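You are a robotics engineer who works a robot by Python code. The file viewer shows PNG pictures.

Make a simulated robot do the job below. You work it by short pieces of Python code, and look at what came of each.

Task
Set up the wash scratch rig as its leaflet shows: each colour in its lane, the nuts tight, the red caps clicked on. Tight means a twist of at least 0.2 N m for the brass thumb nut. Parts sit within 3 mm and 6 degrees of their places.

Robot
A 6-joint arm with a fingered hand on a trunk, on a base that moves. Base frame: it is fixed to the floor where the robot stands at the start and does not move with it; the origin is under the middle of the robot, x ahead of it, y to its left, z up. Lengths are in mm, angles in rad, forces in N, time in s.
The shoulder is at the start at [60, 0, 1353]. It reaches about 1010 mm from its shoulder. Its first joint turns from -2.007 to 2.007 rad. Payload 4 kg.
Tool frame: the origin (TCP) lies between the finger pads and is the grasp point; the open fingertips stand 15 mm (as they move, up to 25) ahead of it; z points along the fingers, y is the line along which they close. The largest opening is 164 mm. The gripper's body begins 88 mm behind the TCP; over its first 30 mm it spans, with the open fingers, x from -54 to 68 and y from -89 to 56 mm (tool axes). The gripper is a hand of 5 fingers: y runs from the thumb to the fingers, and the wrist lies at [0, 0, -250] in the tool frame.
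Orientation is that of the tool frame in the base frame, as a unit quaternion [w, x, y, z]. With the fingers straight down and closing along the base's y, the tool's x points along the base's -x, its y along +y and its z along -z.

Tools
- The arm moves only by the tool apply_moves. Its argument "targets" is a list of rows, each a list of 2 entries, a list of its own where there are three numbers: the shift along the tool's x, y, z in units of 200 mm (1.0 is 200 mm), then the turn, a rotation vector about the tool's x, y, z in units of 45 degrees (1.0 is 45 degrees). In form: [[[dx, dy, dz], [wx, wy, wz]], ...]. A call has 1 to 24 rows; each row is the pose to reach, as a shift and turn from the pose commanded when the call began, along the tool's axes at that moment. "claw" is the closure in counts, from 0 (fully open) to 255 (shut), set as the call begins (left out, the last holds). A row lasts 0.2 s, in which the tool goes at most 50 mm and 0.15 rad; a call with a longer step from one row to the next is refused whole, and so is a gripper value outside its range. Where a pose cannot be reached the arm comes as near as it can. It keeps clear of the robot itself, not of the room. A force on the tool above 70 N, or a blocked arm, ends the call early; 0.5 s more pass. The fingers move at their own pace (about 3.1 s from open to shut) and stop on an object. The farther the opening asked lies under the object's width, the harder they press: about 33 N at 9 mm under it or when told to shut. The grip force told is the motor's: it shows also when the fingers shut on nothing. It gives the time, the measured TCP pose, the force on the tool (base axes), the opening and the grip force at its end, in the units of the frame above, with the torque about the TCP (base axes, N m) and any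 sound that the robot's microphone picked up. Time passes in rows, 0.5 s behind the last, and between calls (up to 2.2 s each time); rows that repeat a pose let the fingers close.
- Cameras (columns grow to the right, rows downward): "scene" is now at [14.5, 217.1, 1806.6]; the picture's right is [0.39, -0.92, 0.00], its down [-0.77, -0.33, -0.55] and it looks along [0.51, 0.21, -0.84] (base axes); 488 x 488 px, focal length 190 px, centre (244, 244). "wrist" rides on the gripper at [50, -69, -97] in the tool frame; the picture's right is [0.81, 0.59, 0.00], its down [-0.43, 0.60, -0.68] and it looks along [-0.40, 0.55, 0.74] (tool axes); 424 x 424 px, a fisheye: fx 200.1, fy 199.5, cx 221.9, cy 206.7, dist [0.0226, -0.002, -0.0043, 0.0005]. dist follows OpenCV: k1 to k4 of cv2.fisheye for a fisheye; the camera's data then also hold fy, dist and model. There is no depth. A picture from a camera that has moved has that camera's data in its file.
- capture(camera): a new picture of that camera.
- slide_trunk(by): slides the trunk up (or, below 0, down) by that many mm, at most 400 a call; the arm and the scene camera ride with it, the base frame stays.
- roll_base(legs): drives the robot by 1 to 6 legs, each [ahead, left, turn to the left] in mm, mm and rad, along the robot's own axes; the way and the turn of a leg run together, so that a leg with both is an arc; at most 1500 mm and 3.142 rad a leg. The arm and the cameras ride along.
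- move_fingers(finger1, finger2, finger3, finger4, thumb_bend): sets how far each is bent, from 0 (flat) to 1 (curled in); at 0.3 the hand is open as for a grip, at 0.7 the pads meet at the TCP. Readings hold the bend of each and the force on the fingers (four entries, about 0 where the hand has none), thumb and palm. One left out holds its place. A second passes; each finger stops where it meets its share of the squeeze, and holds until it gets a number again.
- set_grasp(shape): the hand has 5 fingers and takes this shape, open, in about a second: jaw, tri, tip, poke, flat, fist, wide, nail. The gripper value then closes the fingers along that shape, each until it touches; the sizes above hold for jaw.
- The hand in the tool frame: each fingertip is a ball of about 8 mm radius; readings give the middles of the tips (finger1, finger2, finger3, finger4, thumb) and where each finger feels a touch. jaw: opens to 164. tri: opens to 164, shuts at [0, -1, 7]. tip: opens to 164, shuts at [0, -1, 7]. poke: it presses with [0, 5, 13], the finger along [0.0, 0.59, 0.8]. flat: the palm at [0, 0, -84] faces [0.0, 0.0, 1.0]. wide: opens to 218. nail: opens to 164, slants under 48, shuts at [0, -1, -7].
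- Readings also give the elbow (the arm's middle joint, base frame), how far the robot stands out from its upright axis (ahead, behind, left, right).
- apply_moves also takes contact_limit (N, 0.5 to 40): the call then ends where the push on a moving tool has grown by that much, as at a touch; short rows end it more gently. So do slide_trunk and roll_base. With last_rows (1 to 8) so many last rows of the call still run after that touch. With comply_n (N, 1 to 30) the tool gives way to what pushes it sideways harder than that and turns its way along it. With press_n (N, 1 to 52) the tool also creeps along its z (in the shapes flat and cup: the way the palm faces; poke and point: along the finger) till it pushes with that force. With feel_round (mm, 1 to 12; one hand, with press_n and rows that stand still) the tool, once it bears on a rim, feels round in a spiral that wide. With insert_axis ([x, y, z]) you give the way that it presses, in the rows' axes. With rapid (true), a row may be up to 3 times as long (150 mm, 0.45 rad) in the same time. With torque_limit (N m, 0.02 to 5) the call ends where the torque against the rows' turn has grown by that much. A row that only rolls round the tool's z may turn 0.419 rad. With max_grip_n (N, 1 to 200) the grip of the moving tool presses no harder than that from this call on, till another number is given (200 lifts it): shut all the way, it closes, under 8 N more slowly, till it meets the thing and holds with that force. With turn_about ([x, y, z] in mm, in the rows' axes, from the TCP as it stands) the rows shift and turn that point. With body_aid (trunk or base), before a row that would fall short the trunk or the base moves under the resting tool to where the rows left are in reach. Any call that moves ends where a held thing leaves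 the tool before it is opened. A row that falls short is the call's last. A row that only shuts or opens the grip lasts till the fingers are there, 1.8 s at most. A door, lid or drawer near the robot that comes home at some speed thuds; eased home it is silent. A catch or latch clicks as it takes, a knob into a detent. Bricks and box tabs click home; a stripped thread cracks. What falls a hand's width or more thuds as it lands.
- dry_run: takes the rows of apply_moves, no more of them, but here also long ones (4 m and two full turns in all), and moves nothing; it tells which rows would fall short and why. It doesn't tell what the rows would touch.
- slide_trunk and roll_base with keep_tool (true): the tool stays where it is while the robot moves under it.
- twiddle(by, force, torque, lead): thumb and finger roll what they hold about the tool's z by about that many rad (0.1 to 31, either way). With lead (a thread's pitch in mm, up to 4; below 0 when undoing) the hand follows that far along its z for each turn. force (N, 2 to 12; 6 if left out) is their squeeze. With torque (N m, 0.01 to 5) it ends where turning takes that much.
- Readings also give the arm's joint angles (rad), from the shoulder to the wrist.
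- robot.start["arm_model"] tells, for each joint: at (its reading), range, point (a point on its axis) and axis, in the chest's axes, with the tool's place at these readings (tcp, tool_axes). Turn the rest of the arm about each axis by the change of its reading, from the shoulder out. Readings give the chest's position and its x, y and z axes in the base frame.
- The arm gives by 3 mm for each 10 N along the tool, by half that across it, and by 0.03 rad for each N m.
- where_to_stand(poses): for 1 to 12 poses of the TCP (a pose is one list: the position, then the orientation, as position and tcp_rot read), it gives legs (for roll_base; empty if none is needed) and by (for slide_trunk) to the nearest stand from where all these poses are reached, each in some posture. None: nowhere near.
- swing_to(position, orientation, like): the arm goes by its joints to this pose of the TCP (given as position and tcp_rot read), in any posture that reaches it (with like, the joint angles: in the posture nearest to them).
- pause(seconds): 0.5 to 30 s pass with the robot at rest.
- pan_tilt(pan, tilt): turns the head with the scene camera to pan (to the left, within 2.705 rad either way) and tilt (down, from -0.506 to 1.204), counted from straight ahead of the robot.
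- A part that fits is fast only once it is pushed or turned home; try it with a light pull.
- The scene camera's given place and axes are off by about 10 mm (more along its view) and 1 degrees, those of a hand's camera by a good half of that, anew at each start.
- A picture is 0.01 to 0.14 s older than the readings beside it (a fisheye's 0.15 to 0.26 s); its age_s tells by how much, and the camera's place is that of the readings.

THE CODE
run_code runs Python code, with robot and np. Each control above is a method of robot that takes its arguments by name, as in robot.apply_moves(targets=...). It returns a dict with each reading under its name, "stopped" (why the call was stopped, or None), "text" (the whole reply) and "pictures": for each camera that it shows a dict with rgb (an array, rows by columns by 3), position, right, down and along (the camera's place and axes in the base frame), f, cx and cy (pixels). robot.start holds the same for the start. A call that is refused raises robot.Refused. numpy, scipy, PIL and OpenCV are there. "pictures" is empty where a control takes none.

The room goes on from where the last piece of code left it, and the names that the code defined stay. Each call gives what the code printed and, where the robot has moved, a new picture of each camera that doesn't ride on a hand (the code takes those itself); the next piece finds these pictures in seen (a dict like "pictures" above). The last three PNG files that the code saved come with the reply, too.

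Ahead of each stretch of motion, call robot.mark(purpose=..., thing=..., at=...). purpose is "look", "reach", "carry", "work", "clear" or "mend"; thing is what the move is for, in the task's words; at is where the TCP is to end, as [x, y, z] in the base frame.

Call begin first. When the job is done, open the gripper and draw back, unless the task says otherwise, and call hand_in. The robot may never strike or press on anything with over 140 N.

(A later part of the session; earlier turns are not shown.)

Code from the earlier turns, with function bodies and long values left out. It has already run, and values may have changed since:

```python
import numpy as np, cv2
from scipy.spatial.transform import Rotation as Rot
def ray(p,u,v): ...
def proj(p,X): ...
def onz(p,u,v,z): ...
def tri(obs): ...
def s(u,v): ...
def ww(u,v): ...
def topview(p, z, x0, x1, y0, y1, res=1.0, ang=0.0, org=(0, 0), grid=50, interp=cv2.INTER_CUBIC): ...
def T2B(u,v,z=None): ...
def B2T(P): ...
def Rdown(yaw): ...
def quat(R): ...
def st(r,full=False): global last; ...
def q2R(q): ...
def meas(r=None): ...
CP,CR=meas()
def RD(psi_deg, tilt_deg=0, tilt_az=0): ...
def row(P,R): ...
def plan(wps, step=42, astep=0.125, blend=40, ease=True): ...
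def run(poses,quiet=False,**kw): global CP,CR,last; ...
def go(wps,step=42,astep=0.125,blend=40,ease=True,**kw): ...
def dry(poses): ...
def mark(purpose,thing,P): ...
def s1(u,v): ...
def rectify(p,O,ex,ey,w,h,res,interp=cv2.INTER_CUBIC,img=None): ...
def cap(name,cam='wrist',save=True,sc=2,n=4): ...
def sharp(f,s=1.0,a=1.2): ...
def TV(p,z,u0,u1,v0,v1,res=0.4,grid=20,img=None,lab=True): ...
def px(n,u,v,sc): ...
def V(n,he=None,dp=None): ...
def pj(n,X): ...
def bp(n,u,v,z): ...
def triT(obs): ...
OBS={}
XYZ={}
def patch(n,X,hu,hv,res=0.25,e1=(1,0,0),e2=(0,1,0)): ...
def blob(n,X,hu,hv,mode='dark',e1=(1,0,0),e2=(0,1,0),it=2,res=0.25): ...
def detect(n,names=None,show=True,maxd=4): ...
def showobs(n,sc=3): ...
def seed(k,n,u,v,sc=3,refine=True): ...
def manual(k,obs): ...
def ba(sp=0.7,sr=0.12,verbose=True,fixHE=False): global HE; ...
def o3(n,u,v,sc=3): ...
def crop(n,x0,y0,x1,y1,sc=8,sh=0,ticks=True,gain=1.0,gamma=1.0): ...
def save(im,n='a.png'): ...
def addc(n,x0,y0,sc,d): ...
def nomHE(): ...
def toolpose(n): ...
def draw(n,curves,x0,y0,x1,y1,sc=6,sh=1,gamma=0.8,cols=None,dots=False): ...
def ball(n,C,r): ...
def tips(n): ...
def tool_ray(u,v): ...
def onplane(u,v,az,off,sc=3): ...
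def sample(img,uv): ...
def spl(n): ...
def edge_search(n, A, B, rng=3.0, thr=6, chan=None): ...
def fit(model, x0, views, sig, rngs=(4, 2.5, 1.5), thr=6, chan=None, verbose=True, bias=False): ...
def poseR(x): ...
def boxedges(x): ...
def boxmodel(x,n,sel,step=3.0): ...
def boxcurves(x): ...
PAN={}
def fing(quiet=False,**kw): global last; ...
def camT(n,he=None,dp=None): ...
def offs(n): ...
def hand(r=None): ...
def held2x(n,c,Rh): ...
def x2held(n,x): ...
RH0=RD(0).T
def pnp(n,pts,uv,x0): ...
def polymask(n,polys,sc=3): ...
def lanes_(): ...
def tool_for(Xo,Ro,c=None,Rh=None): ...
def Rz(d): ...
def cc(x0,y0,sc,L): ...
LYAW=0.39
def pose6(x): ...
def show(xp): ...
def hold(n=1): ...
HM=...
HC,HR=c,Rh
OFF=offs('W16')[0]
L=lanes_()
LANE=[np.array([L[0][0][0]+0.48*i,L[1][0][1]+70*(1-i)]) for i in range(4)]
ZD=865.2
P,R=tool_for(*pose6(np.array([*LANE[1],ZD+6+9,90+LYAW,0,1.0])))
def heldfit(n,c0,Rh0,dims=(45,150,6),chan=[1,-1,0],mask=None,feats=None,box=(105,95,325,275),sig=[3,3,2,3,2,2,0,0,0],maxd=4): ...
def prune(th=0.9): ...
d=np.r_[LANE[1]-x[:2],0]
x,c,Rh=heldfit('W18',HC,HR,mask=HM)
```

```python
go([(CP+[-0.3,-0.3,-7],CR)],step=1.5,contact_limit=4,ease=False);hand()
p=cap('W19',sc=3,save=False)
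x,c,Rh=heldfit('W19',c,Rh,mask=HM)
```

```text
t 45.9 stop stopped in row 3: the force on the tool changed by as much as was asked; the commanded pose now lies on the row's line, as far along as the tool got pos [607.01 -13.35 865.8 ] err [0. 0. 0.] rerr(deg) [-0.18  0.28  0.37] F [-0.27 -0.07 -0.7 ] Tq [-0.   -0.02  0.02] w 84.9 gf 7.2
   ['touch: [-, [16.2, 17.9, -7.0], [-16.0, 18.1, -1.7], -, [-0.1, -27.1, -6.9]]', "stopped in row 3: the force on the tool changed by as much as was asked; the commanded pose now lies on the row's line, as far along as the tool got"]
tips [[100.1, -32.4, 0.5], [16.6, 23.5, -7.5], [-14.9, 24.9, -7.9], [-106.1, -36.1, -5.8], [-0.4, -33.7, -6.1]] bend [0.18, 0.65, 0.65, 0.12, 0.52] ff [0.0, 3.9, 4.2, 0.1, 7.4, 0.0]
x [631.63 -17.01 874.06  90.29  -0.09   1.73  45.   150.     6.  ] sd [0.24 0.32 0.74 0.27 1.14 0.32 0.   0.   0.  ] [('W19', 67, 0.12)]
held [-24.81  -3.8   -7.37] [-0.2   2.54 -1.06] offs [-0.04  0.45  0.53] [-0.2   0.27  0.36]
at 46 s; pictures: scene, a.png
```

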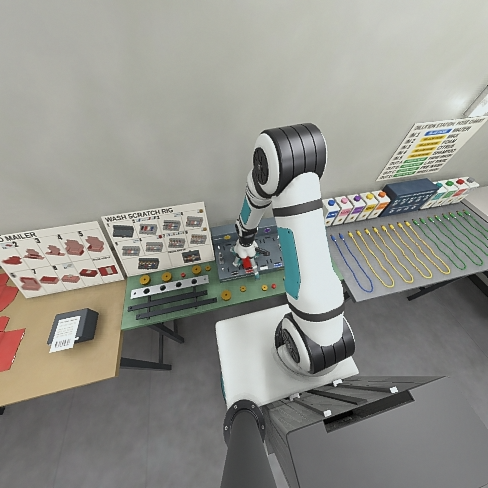

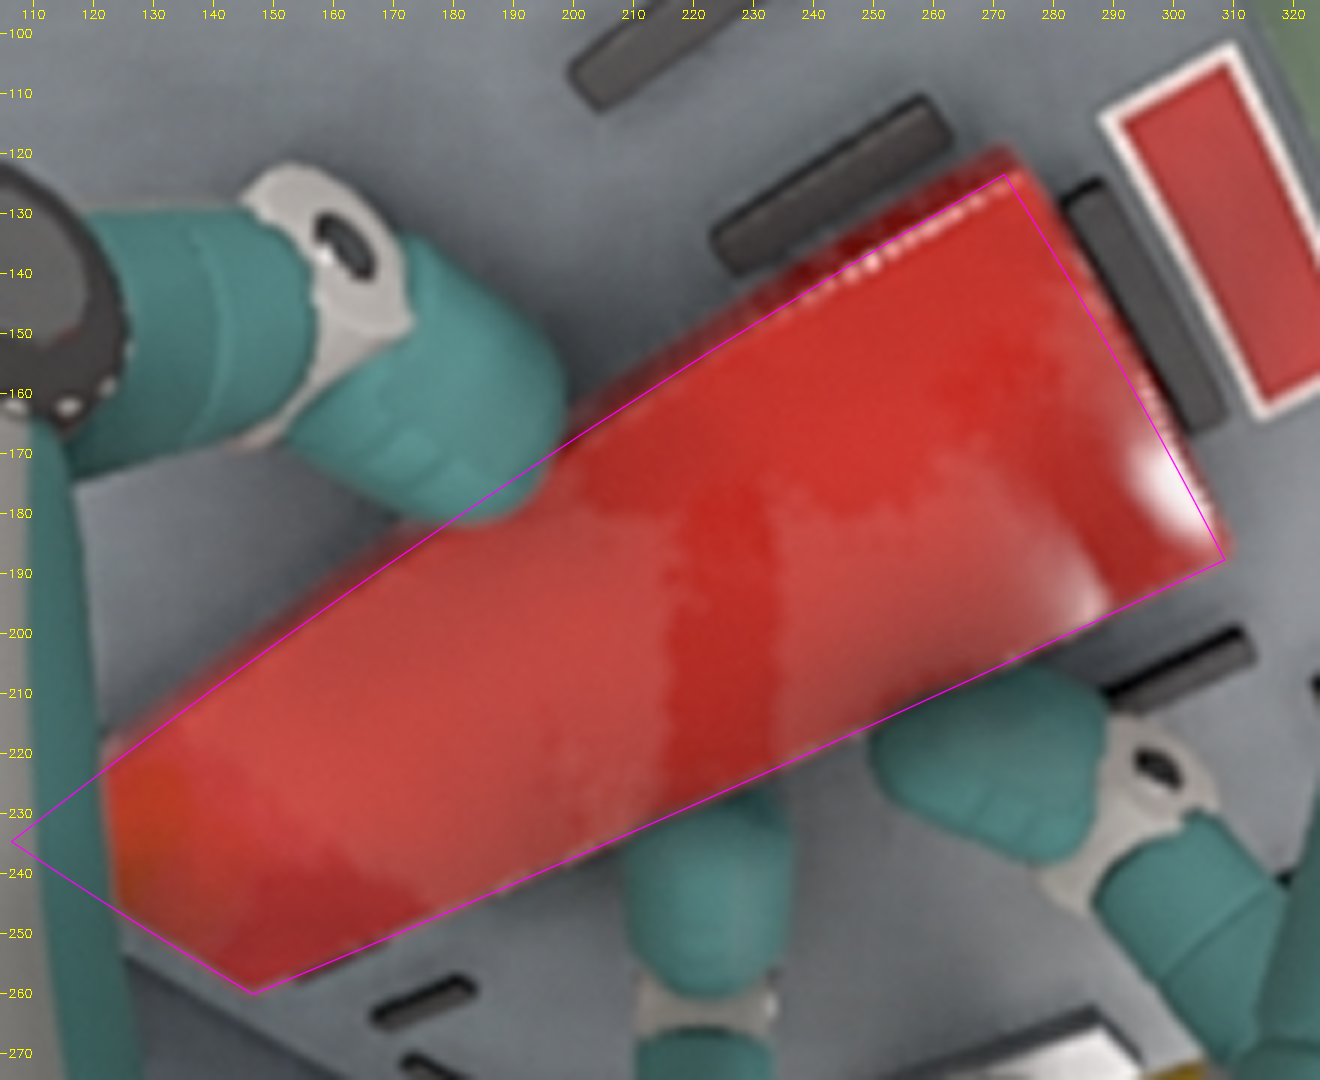

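```python
mark('clear','red panel',CP+[0,0,45])
run([(CP+[0,0,z],CR) for z in (1,3,5,9,18,32,45)],claw=166);hand()
p=cap('W20',sc=3)
```

```text
t 49.6 stop None pos [605.42 -12.51 912.2 ] err [-1.6   0.83  1.4 ] rerr(deg) [0.01 0.1  0.26] F [ 0.65  0.31 -0.8 ] Tq [ 0.    0.   -0.01] w 57.1 gf 0.0
tips [[110.0, -35.2, -8.5], [21.8, 29.1, -2.0], [-21.1, 29.7, -1.3], [-112.1, -37.4, -9.6], [0.3, -36.0, -2.0]] bend [0.08, 0.58, 0.58, 0.0, 0.5] ff [0.1, 0.0, 0.0, 0.0, 0.0, 0.0]
at 50 s; pictures: scene, W20.png
```

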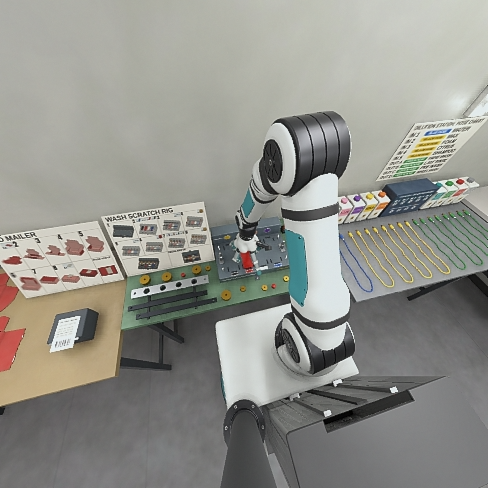

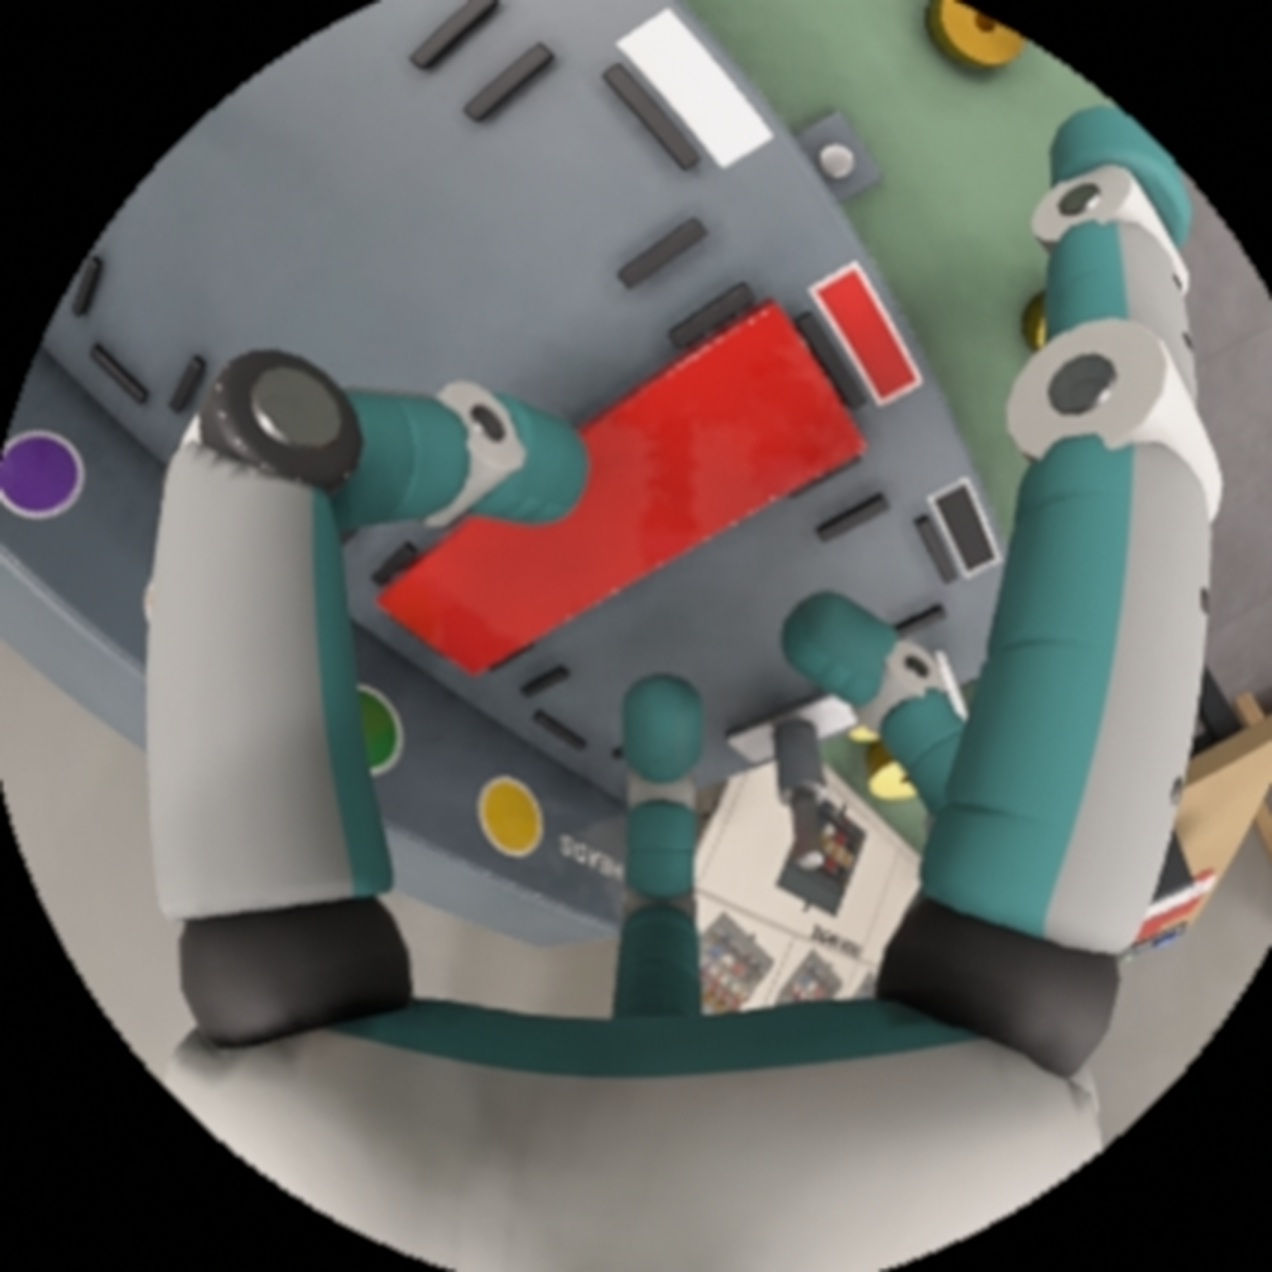

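```python
print(detect('W20',['g001','g011','e01','st0','g200','g201','g310','g311','e31','lab1'],maxd=4));seed('bolt','W20',836,160)
ba(sp=0.7,sr=0.1,verbose=False);prune()
polymask('W20',[[(330,380),(520,385),(595,440),(575,525),(335,535),(375,720),(150,720)]])
x=fit(boxmodel,np.r_[LANE[1],871.5,90.4,0,0,45,150,6],['W20'],[3,3,3,3,3,3,0,0,0],rngs=(3,2,1.5),chan=[1,-1,0])
print(boxedges(x)[0][:4])
save(draw('W20',boxcurves(x),105,75,325,255,6))
save(np.hstack([crop('W17',230,245,310,335,8,1),crop('W20',230,215,310,305,8,1)]),'b.png')
save(np.hstack([crop('W3',115,25,185,140,8,1),crop('W4',320,50,390,165,8,1)]),'c.png')
```

```text
['g001', 'g011', 'e01', 'st0', 'g200', 'g201', 'g310', 'e31', 'lab1']
HE [2.22 2.19 3.57] [-0.67 -0.2  -0.15] sd [0.4  1.57 1.42] [0.06 0.07 0.07] cost 149.4142979677769 guide z 866.6076779671708
pruned [('g201', 'W20', np.float64(1.0))]
x [630.12 -15.26 872.29  89.66   2.63  -0.86  45.   150.     6.  ] sd [0.14 0.22 0.6  0.25 0.93 0.47 0.   0.   0.  ] [('W20', 106, 0.13)]
[[555.26   7.61 870.14]
 [554.99 -37.34 872.2 ]
 [704.98 -38.13 874.45]
 [705.24   6.82 872.38]]
at 50 s; pictures: a.png, b.png, c.png
```

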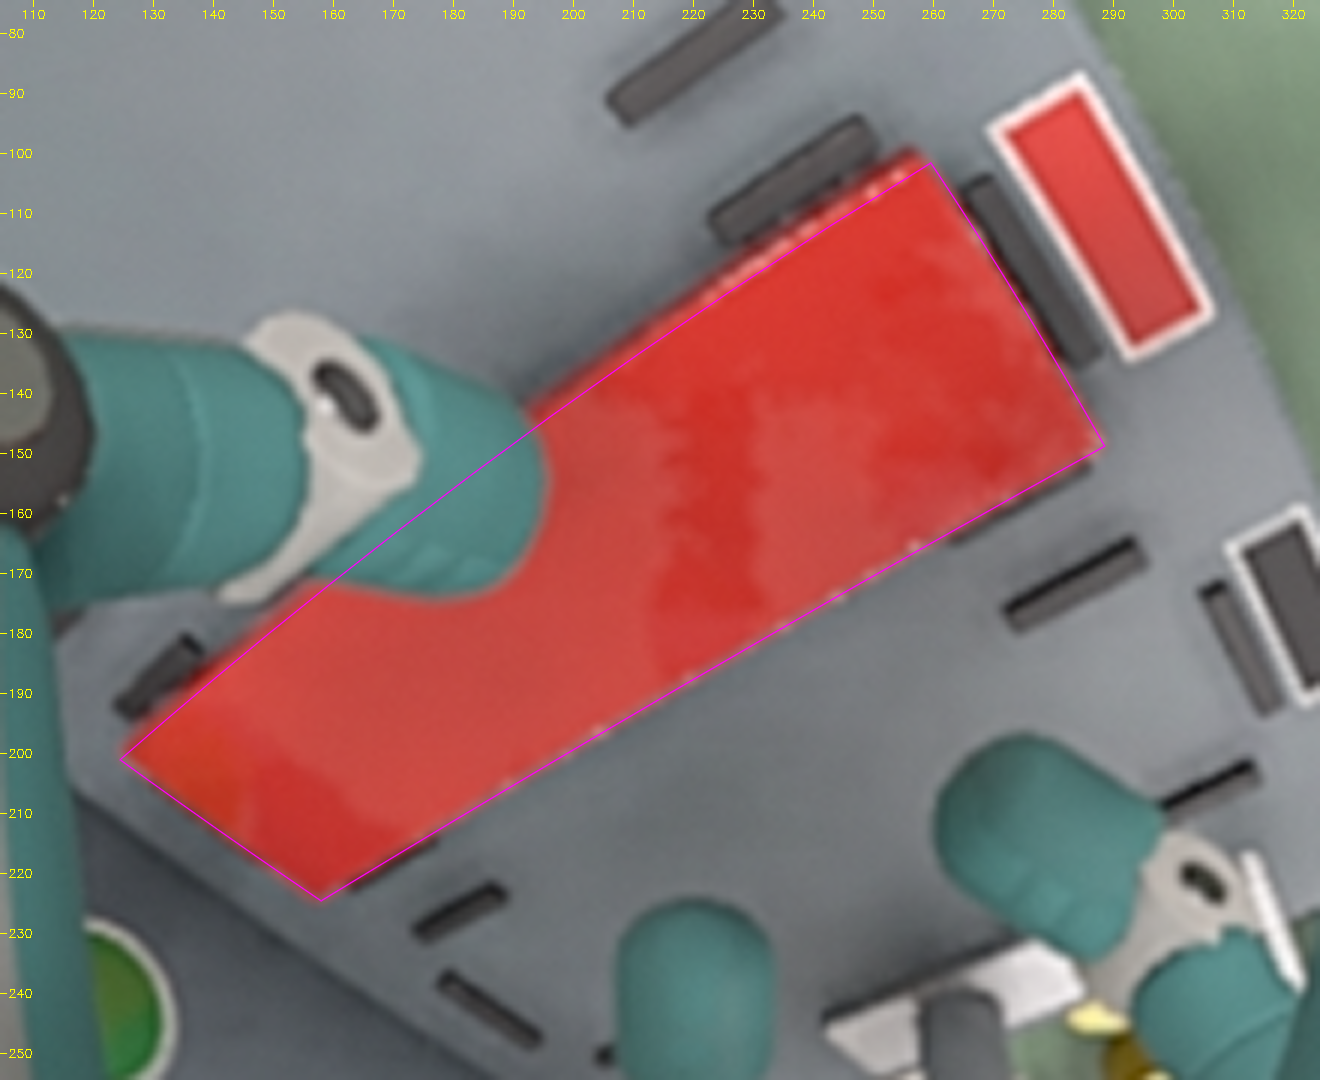

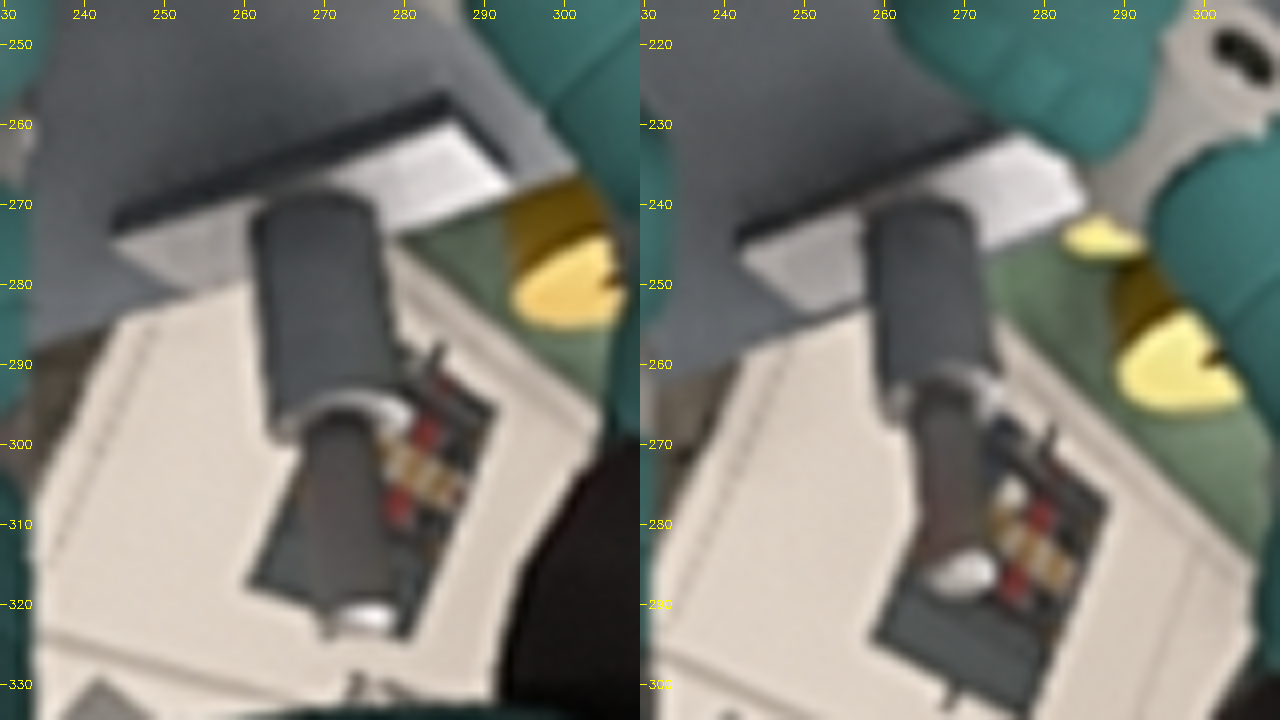

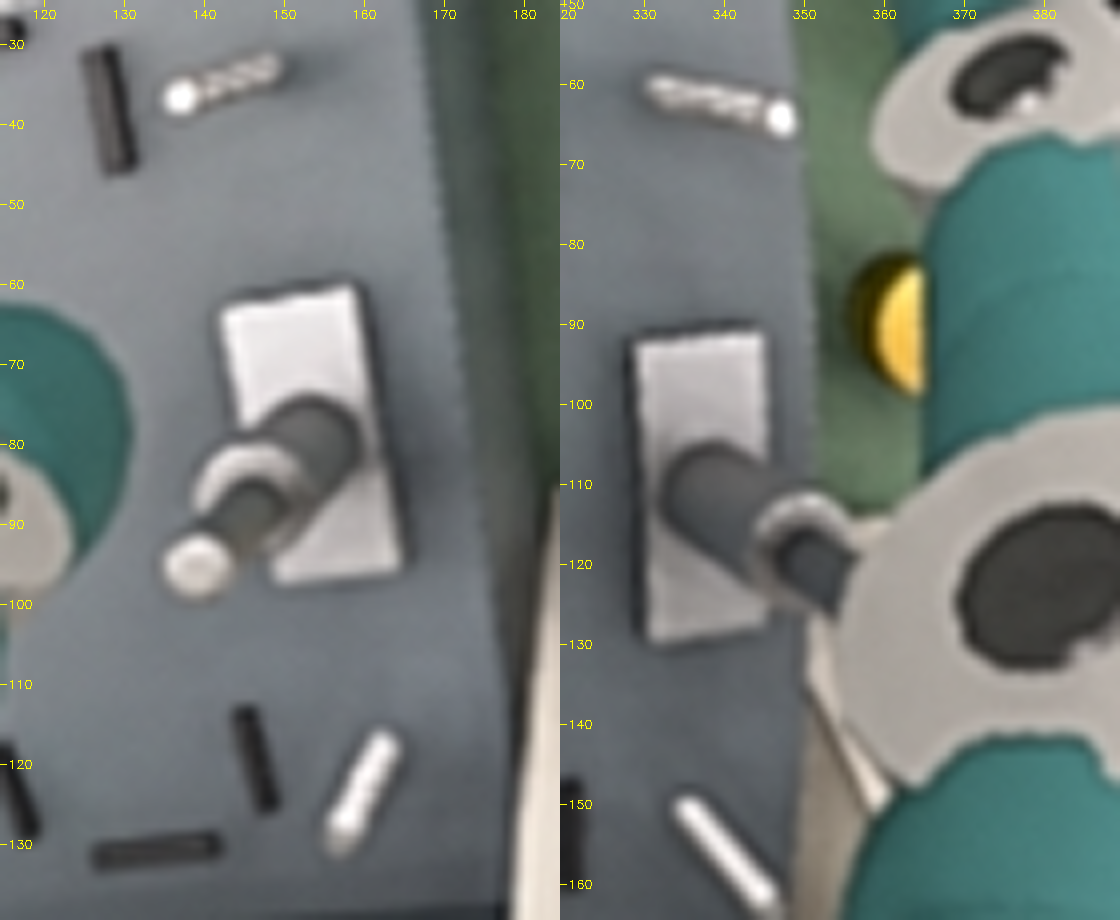

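```python
def guide_curves(i):
    out=[];c=np.r_[LANE[i],ZD+4];R=Rz(LYAW)
    for du in (-62,62):
        for dv in (-26,26): out+=boxcurves(np.r_[c+R@[du,dv,0],LYAW,0,0,24,4,4])
    for du in (-78.6,78.6): out+=boxcurves(np.r_[c+R@[du,0,0],LYAW,0,0,4,28,4])
    return out
ZD=864.7
g=guide_curves(1)+guide_curves(0);b=boxcurves(np.r_[LANE[1],ZD+6,90.4,0,0,45,150,6])
save(draw('W20',g+b,115,85,315,245,7,cols=[(0,255,255)]*len(g)+[(255,255,0)]*4))
def cylparts(x,n,sel,top=True,bot=False,sides=True,ms=1.5):
    # x: u,v,ztop,radius,length [, lean_u, lean_v in deg]
    ax=np.array([0,0,1.])
    if len(x)>5: ax=np.array([np.tan(np.radians(x[5])),np.tan(np.radians(x[6])),1]);ax/=np.linalg.norm(ax)
    T=np.array(x[:3]);r=x[3];L=x[4]
    if cylparts.n!=n or sel is None: cylparts.o=camT(n)[0];cylparts.n=n
    o=cylparts.o;d=o-T;h=d@ax;e1=d-h*ax;D=np.linalg.norm(e1);e1/=D;e2=np.cross(ax,e1);a0=np.arccos(min(r/D,1))
    if sel is None:
        out=[]
        if sides and D>r*1.5:
            for s_ in (-1,1):
                for w in np.arange(2,L-1.9,ms)/L: out.append((0,s_,w))
        k=max(8,int(np.pi*r/ms*2))
        if top:
            for w in np.linspace(-.92,.92,k): out.append((1,0,w))
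        if top=='full':
            for w in np.linspace(-.9,.9,k): out.append((3,0,w))
        if bot:
            for w in np.linspace(-.9,.9,k): out.append((2,0,w))
        return np.array(out)
    ty,s_,w=sel.T
    ang=np.where(ty==0,s_*a0,np.where(ty==1,np.pi+w*(np.pi-a0),w*max(a0,0.01)));z=np.where(ty==0,-w*L,np.where(ty==2,-L,0))
    f=lambda ang,z:T+r*(np.cos(ang)[:,None]*e1+np.sin(ang)[:,None]*e2)+z[:,None]*ax
    return f(ang,z),f(ang+np.where(ty==0,0,0.05),z+np.where(ty==0,0.3,0))
cylparts.n=None
def cyl(**kw): return lambda x,n,sel:cylparts(x,n,sel,**kw)
def cylcurves(x,n,**kw):
    sel=cylparts(x,n,None,**kw);return [cylparts(x,n,sel)[0]]
def c2(x0,y0,sc,X,Y): return (x0+(X+.5)/sc-.5,y0+(Y+.5)/sc-.5)
print('FL top',triT([('W3',*c2(115,25,8,181,98)),('W4',*c2(320,50,8,782-560,117)),o3('W11',806,764)][:2]))
print('L post top',triT([('W3',*c2(115,25,8,198,565)),('W17',*c2(230,245,8,358,622)),('W20',*c2(230,215,8,958-640,574))]))
print('RL top',triT([('W3',*c2(115,25,8,342,840)),o3('W11',502,873),o3('W13',494,911)]))
print('FR top',triT([o3('W1',714,174),o3('W5b',694,374,2)]),'RR top',triT([o3('W1',486,342),o3('W4',392,634)]))
print('R post top',triT([o3('W1',584,266),('W0',*c2(135,85,7,665,885))]))
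print('foot',[triT([('W3',*c2(115,25,8,a,b)),('W17',*c2(230,245,8,c_,d))]) for a,b,c_,d in [(221,311,455,121),(272,587,110,240)]])
```

```text
FL top (array([567.87, 102.79, 899.8 ]), [0.2, 0.2])
L post top (array([629.74, 103.34, 926.04]), [0.2, 0.4, 0.6])
RL top (array([691.82, 104.16, 897.65]), [0.1, 0.7, 0.7])
FR top (array([ 570.72, -207.47,  895.96]), [0.2, 0.2]) RR top (array([ 694.25, -205.93,  897.81]), [0.6, 0.6])
R post top (array([ 632.71, -207.  ,  922.96]), [0.2, 0.2])
foot [(array([604.91,  92.19, 870.83]), [0.6, 0.6]), (array([654.55,  91.78, 871.  ]), [0.7, 0.7])]
at 50 s; pictures: a.png
```

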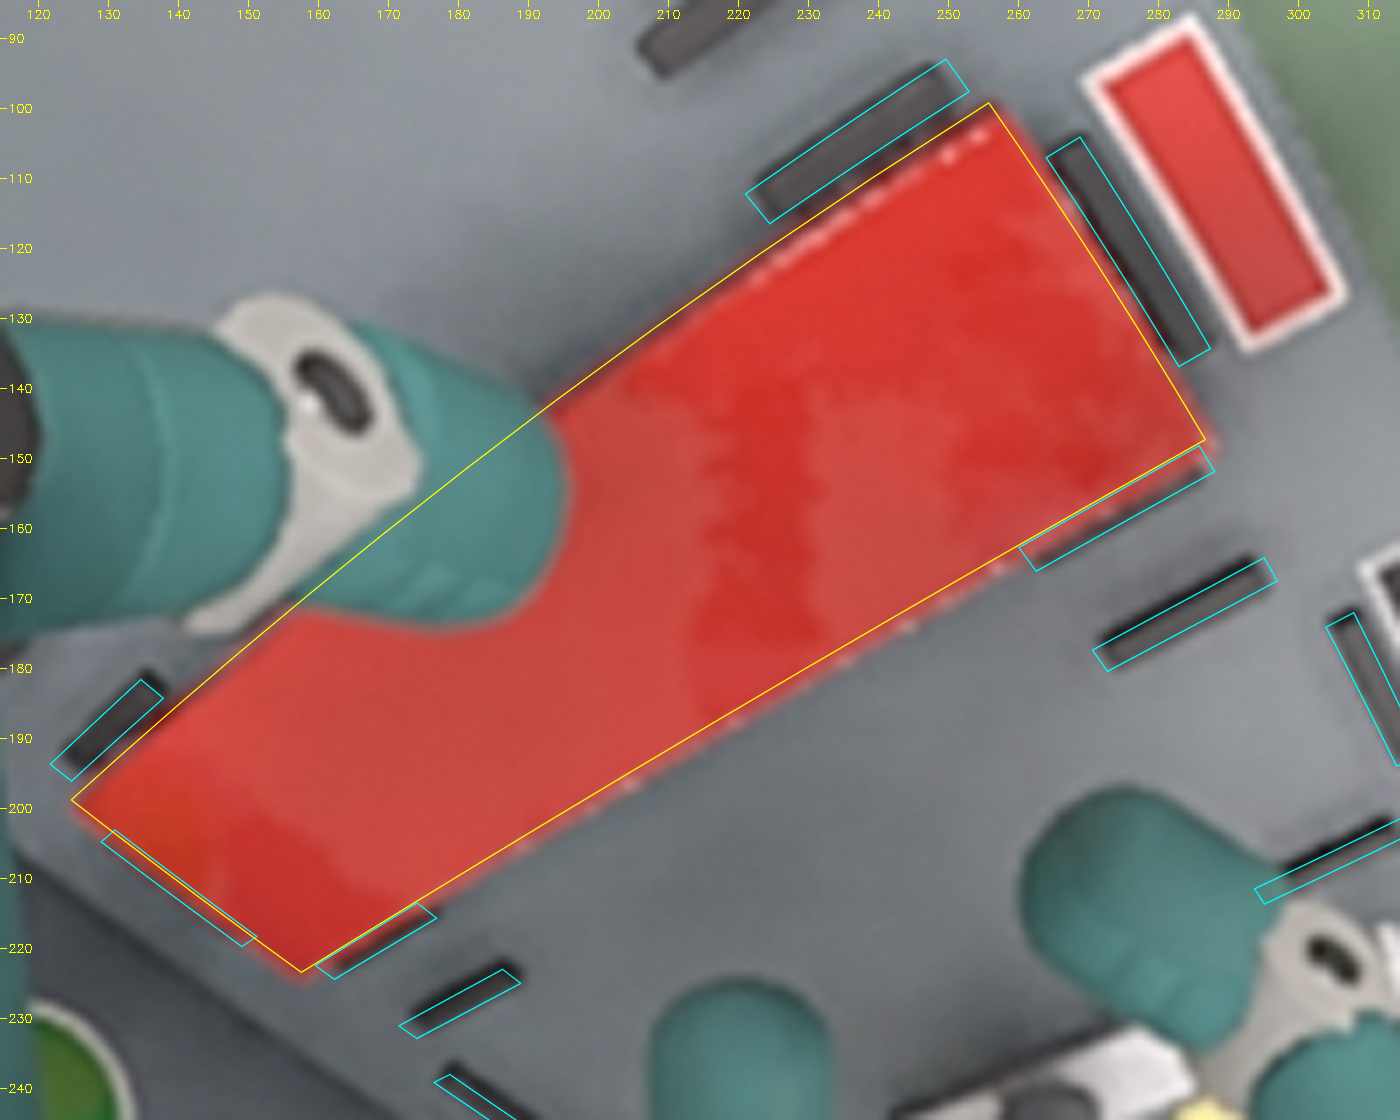

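```python
def refit_pan(nm,vs,t=6.6):
    x=PAN[nm].copy();x[4:6]=0;x[6:]=[45,150,t]
    PAN[nm]=fit(boxmodel,x,vs,[3,3,3,2,0,0,0,0,0.5],rngs=(2.5,1.5));return PAN[nm]
x=refit_pan('blue',['W6','W5','W4'])
Rg=poseR(x)@RD(0);Q=x[:3]+poseR(x)@[0,26,0];Pg=Q-Rg@[0,-3.5,-6.5];print(Pg)
OFF=offs('W20')[0]
mark('reach','blue panel',Pg)
go([((598,-40,955),RD(82)),((545,-290,955),RD(12)),(Pg-OFF+[0,0,60],Rg),(Pg-OFF+[0,0,22],Rg)],step=42,astep=0.14,blend=30,claw=173,max_grip_n=12);hand()
p=cap('W21',sc=3)
```

```text
x [ 535.62 -357.21  837.07    0.18    0.      0.     45.    150.      7.13] sd [0.19 0.23 0.2  0.13 0.   0.   0.   0.   0.22] [('W6', 115, 0.3), ('W5', 83, 0.2), ('W4', 101, 0.3)]
[ 539.04 -331.2   830.57]
t 53.7 stop None pos [ 539.8  -332.12  852.8 ] err [-0.75 -0.91  1.78] rerr(deg) [0.   0.   0.09] F [ 0.76 -0.68  0.  ] Tq [-0.01  0.03  0.01] w 52.7 gf 0.1
tips [[111.1, -35.2, -8.8], [20.0, 27.9, -4.2], [-19.8, 27.7, -5.0], [-112.3, -36.6, -9.8], [-0.5, -33.3, -4.5]] bend [0.0, 0.6, 0.6, 0.0, 0.5] ff [0.0, 0.0, 0.0, 0.1, 0.0, 0.0]
at 54 s; pictures: scene, W21.png
```

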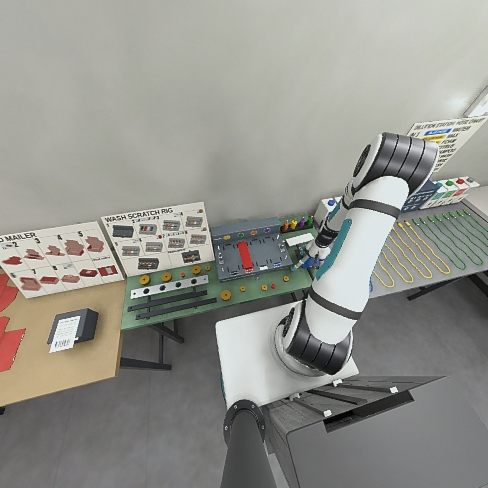

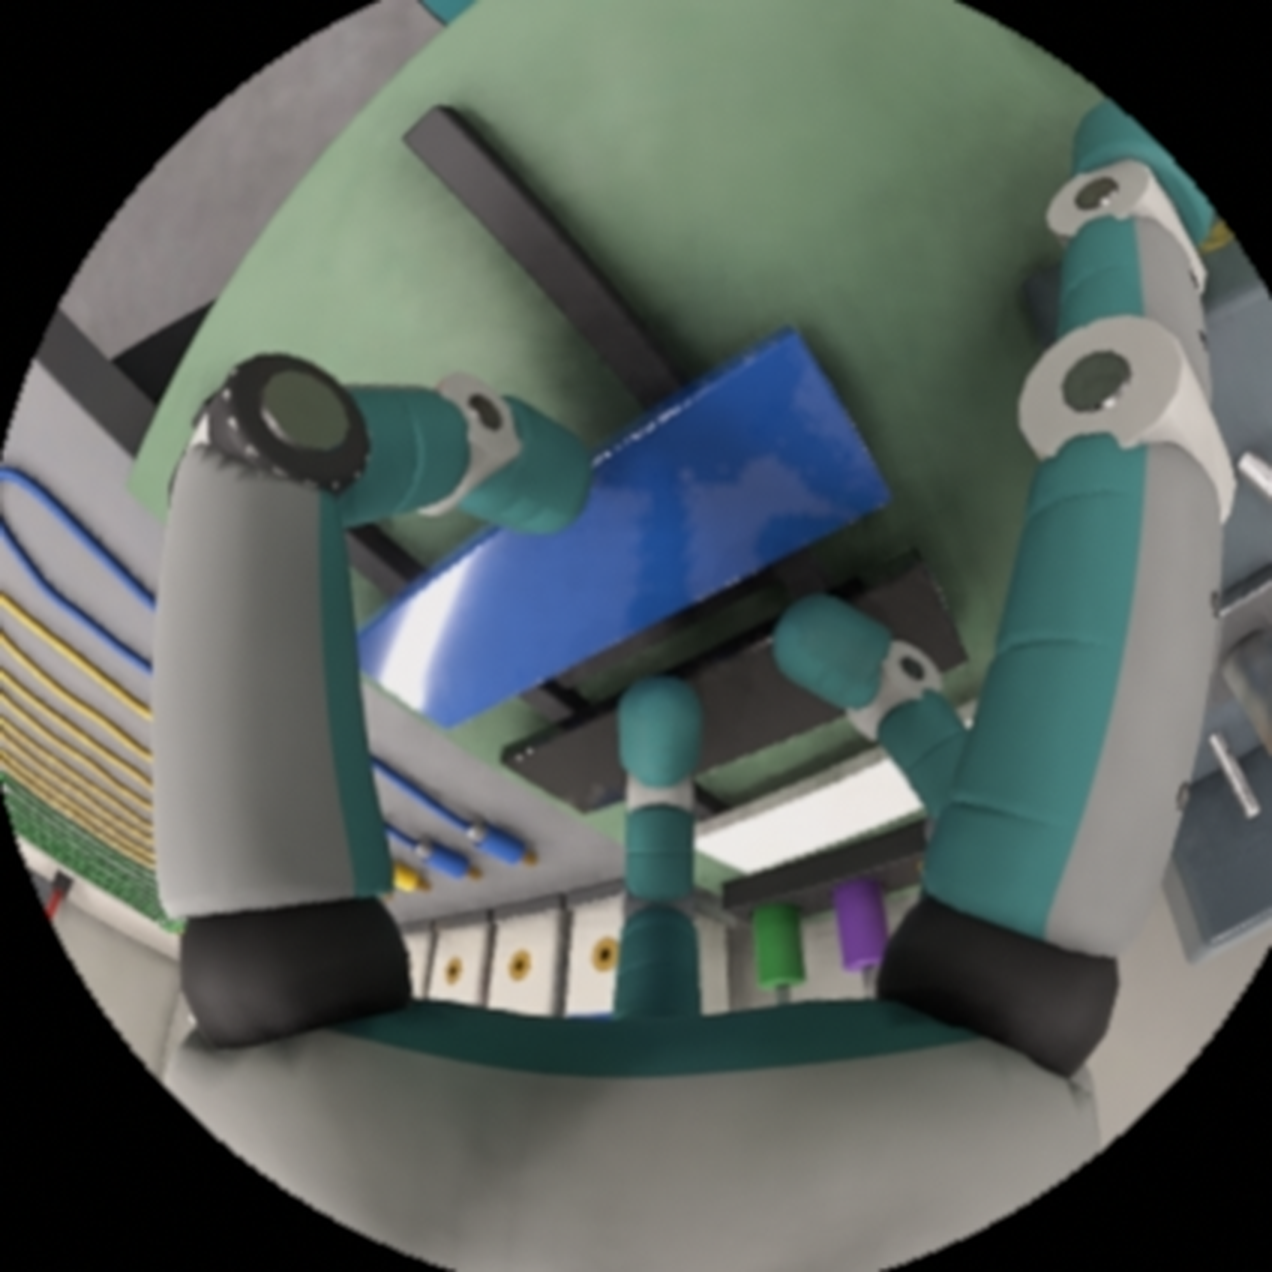

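```python
HMO=[[(330,360),(520,380),(600,470),(580,535),(500,540),(345,535),(385,720),(400,890),(150,890),(160,420)],[(615,672),(705,672),(705,790),(615,790)],[(770,630),(830,590),(930,650),(850,720),(770,680)]]
polymask('W21',HMO)
x=PAN['blue'].copy();x[8]=7
x=fit(boxmodel,x,['W21'],[3,3,1,2,0,0,0,0,0],rngs=(3,2,1.5),chan=[-0.5,-0.5,1])
c,Rh=x2held('W21',x);print(c,np.degrees(Rot.from_matrix(Rh@RH0.T).as_rotvec()),offs('W21'))
rails=[np.array([575,-312,830,0,0,0,275,10,10.]),np.array([575,-400,830,0,0,0,275,10,10.])]
save(draw('W21',boxcurves(x)+sum([boxcurves(r_) for r_ in rails],[]),105,25,335,275,5,gamma=0.6))
```

```text
x [ 536.61 -356.99  836.87   -0.3     0.      0.     45.    150.      7.  ] sd [0.2  0.11 0.3  0.1  0.   0.   0.   0.   0.  ] [('W21', 96, 0.13)]
[-24.39  -3.96  15.28] [ 0.02 -0.02  0.54] (array([-0.09, -1.38,  1.14]), array([ 0.02, -0.02,  0.05]))
at 54 s; pictures: a.png
```

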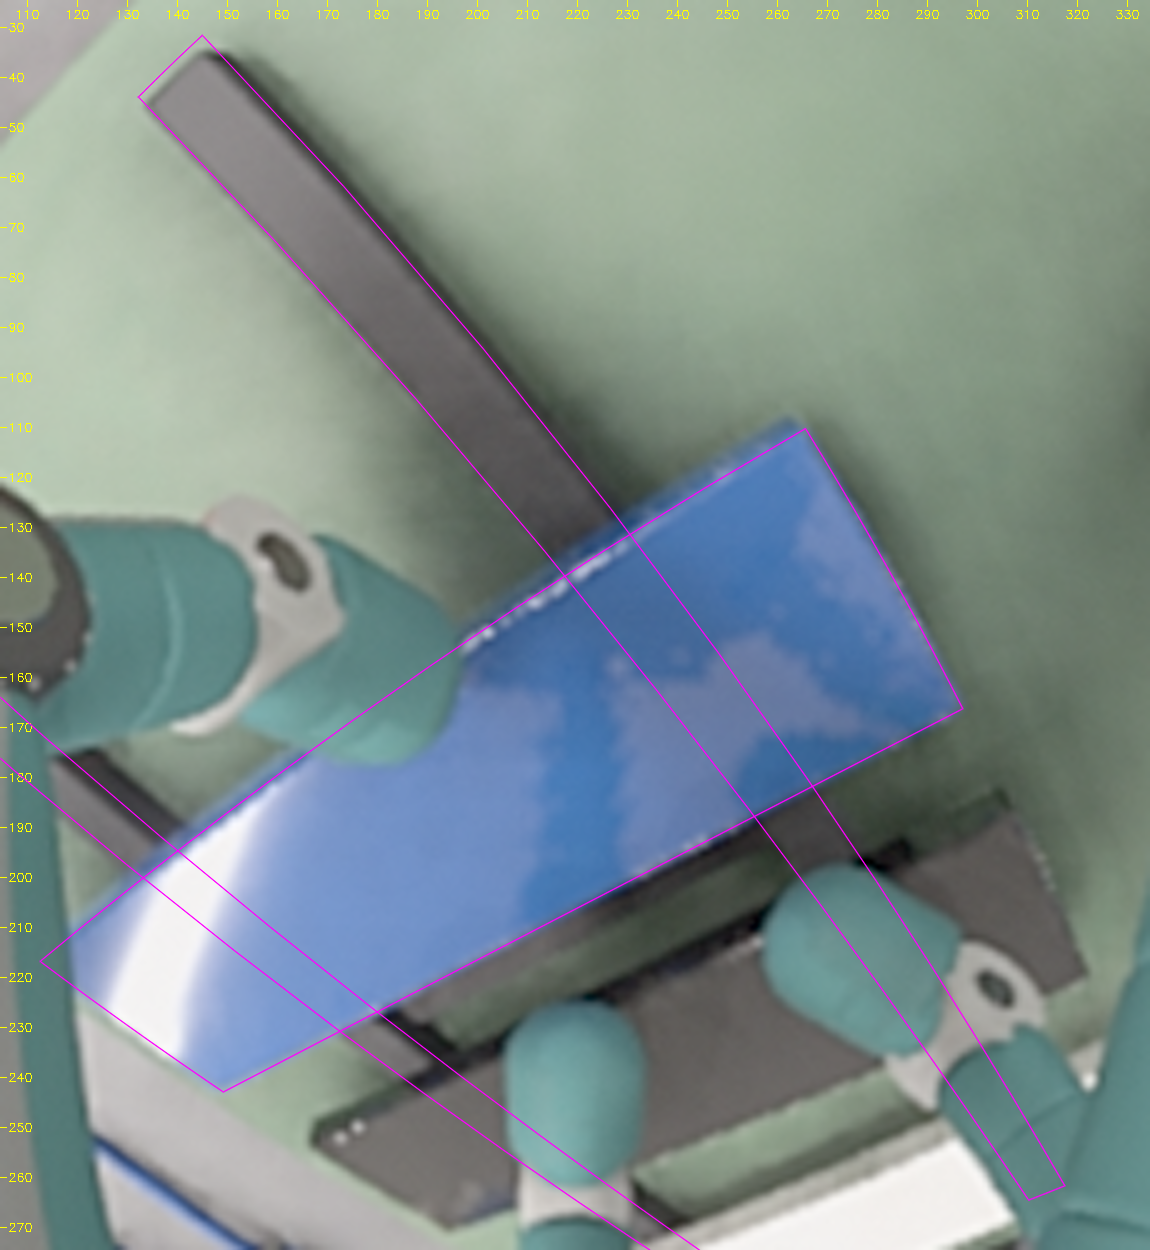

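```python
d=CR@[1.5,-1.4,0]
go([(CP+d+[0,0,-7],CR),(CP+d+[0,0,-17.5],CR)],step=6,blend=2,contact_limit=5,ease=False);hand()
if not last['stopped']:
    run([(CP+[0,0,-z],CR) for z in (0.5,2,3.5,5,6.5)],claw=180,contact_limit=5);hand()
p=cap('W22',sc=3)
```

```text
t 54.9 stop None pos [ 538.22 -328.51  834.6 ] err [-0.92  1.2   1.08] rerr(deg) [ 0.06 -0.1   0.09] F [-0.53  0.08  1.3 ] Tq [ 0.05 -0.08 -0.01] w 52.3 gf 0.0
   ['touch: [-, [26.7, 38.7, -3.2], [-27.5, 41.5, -3.1], -, -]']
tips [[111.1, -35.2, -8.8], [19.6, 27.1, -3.6], [-19.8, 27.7, -5.0], [-112.3, -36.6, -9.8], [-0.5, -33.3, -4.5]] bend [0.0, 0.6, 0.6, 0.0, 0.5] ff [0.1, 1.2, 0.4, 0.0, 0.0, 0.0]
t 56.8 stop stopped in row 5: the force on the tool changed by as much as was asked; the commanded pose now lies on the row's line, as far along as the tool got pos [ 538.58 -328.49  831.8 ] err [0. 0. 0.] rerr(deg) [ 0.06 -0.1   0.09] F [ 0.02 -0.36  0.5 ] Tq [ 0.01 -0.01 -0.01] w 48.9 gf 2.1
   ['touch: [-, [20.3, 25.0, -5.1], [-19.1, 20.0, -2.8], -, [-1.1, -25.9, -5.2]]', "stopped in row 5: the force on the tool changed by as much as was asked; the commanded pose now lies on the row's line, as far along as the tool got"]
tips [[102.8, -33.5, -1.7], [18.3, 26.1, -6.8], [-19.0, 26.1, -7.2], [-105.6, -34.8, -3.6], [-0.1, -31.6, -7.2]] bend [0.14, 0.62, 0.63, 0.12, 0.52] ff [0.0, 1.2, 1.7, 0.0, 2.4, 0.0]
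at 57 s; pictures: scene, W22.png
```

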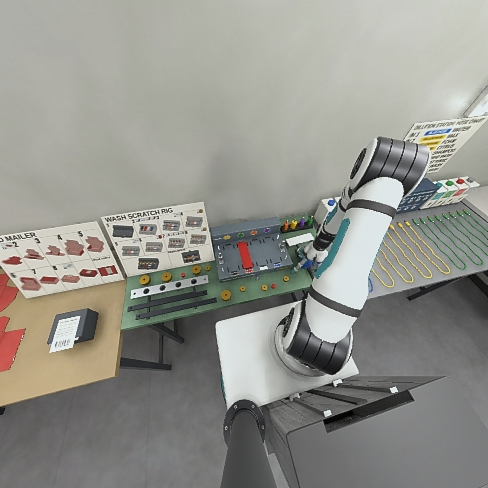

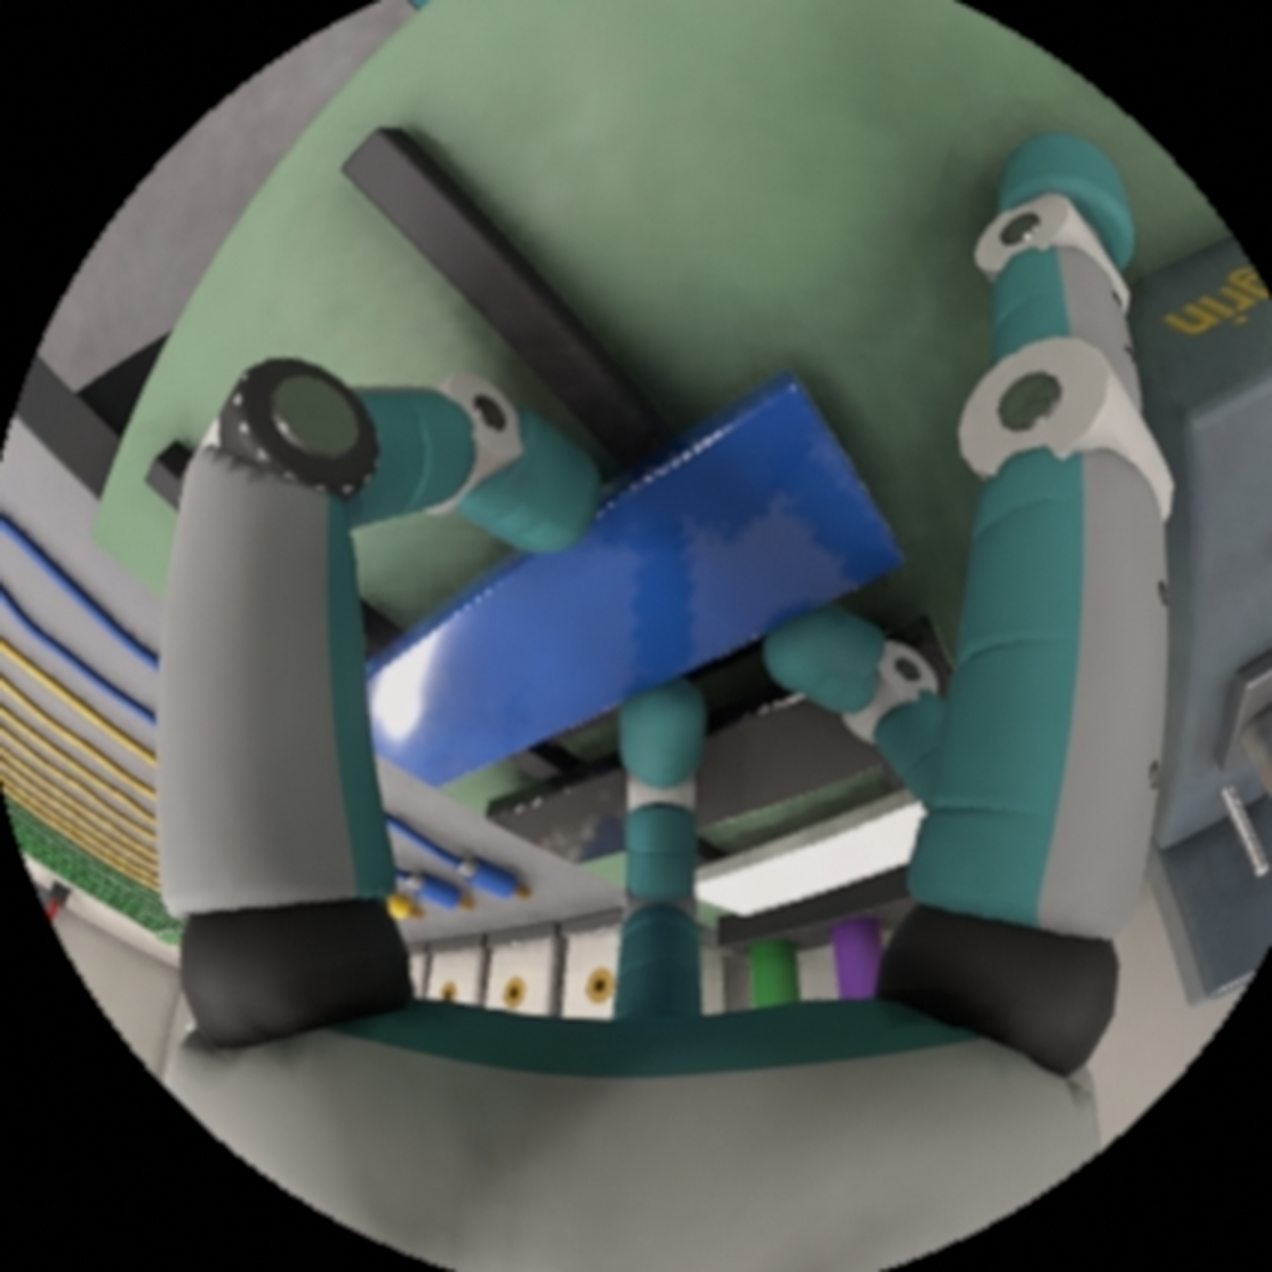

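```python
mark('carry','blue panel',(606,-153,866))
run([(CP+[0,0,z],CR) for z in (-1,-1.2,-1.2,1,6,14,22)],claw=255);hand()
p=cap('W23',sc=3,save=False)
x,c,Rh=heldfit('W23',[-26,-3,-6],RH0,dims=(45,150,7),chan=[-.5,-.5,1],mask=HM,sig=[3,3,3,3,3,3,0,0,0],box=(105,55,405,285))
```

```text
t 58.6 stop None pos [ 537.19 -328.48  854.1 ] err [-1.39  0.01  0.3 ] rerr(deg) [0.   0.   0.09] F [-0.4   0.12 -0.6 ] Tq [-0.02 -0.03 -0.01] w 47.5 gf 12.3
   ['touch: [-, [18.9, 19.0, -1.8], [-19.0, 19.9, 0.1], [-91.6, -24.6, -2.6], [0.7, -26.2, -4.8]]']
tips [[96.8, -31.1, 2.4], [17.3, 24.9, -6.5], [-18.0, 25.9, -7.4], [-94.5, -32.4, 2.5], [0.0, -30.5, -8.1]] bend [0.19, 0.63, 0.63, 0.22, 0.52] ff [0.0, 4.5, 6.7, 1.3, 9.4, 0.0]
x [ 535.33 -355.69  860.34    1.14    1.4     1.42   45.    150.      7.  ] sd [0.69 1.83 1.46 0.28 1.83 0.38 0.   0.   0.  ] [('W23', 62, 0.13)]
held [-27.2   -2.63  -5.34] [ 1.42  1.4  -0.84] offs [-0.75  0.01  1.2 ] [ 0.01 -0.01  0.1 ]
at 59 s; pictures: scene, a.png
```

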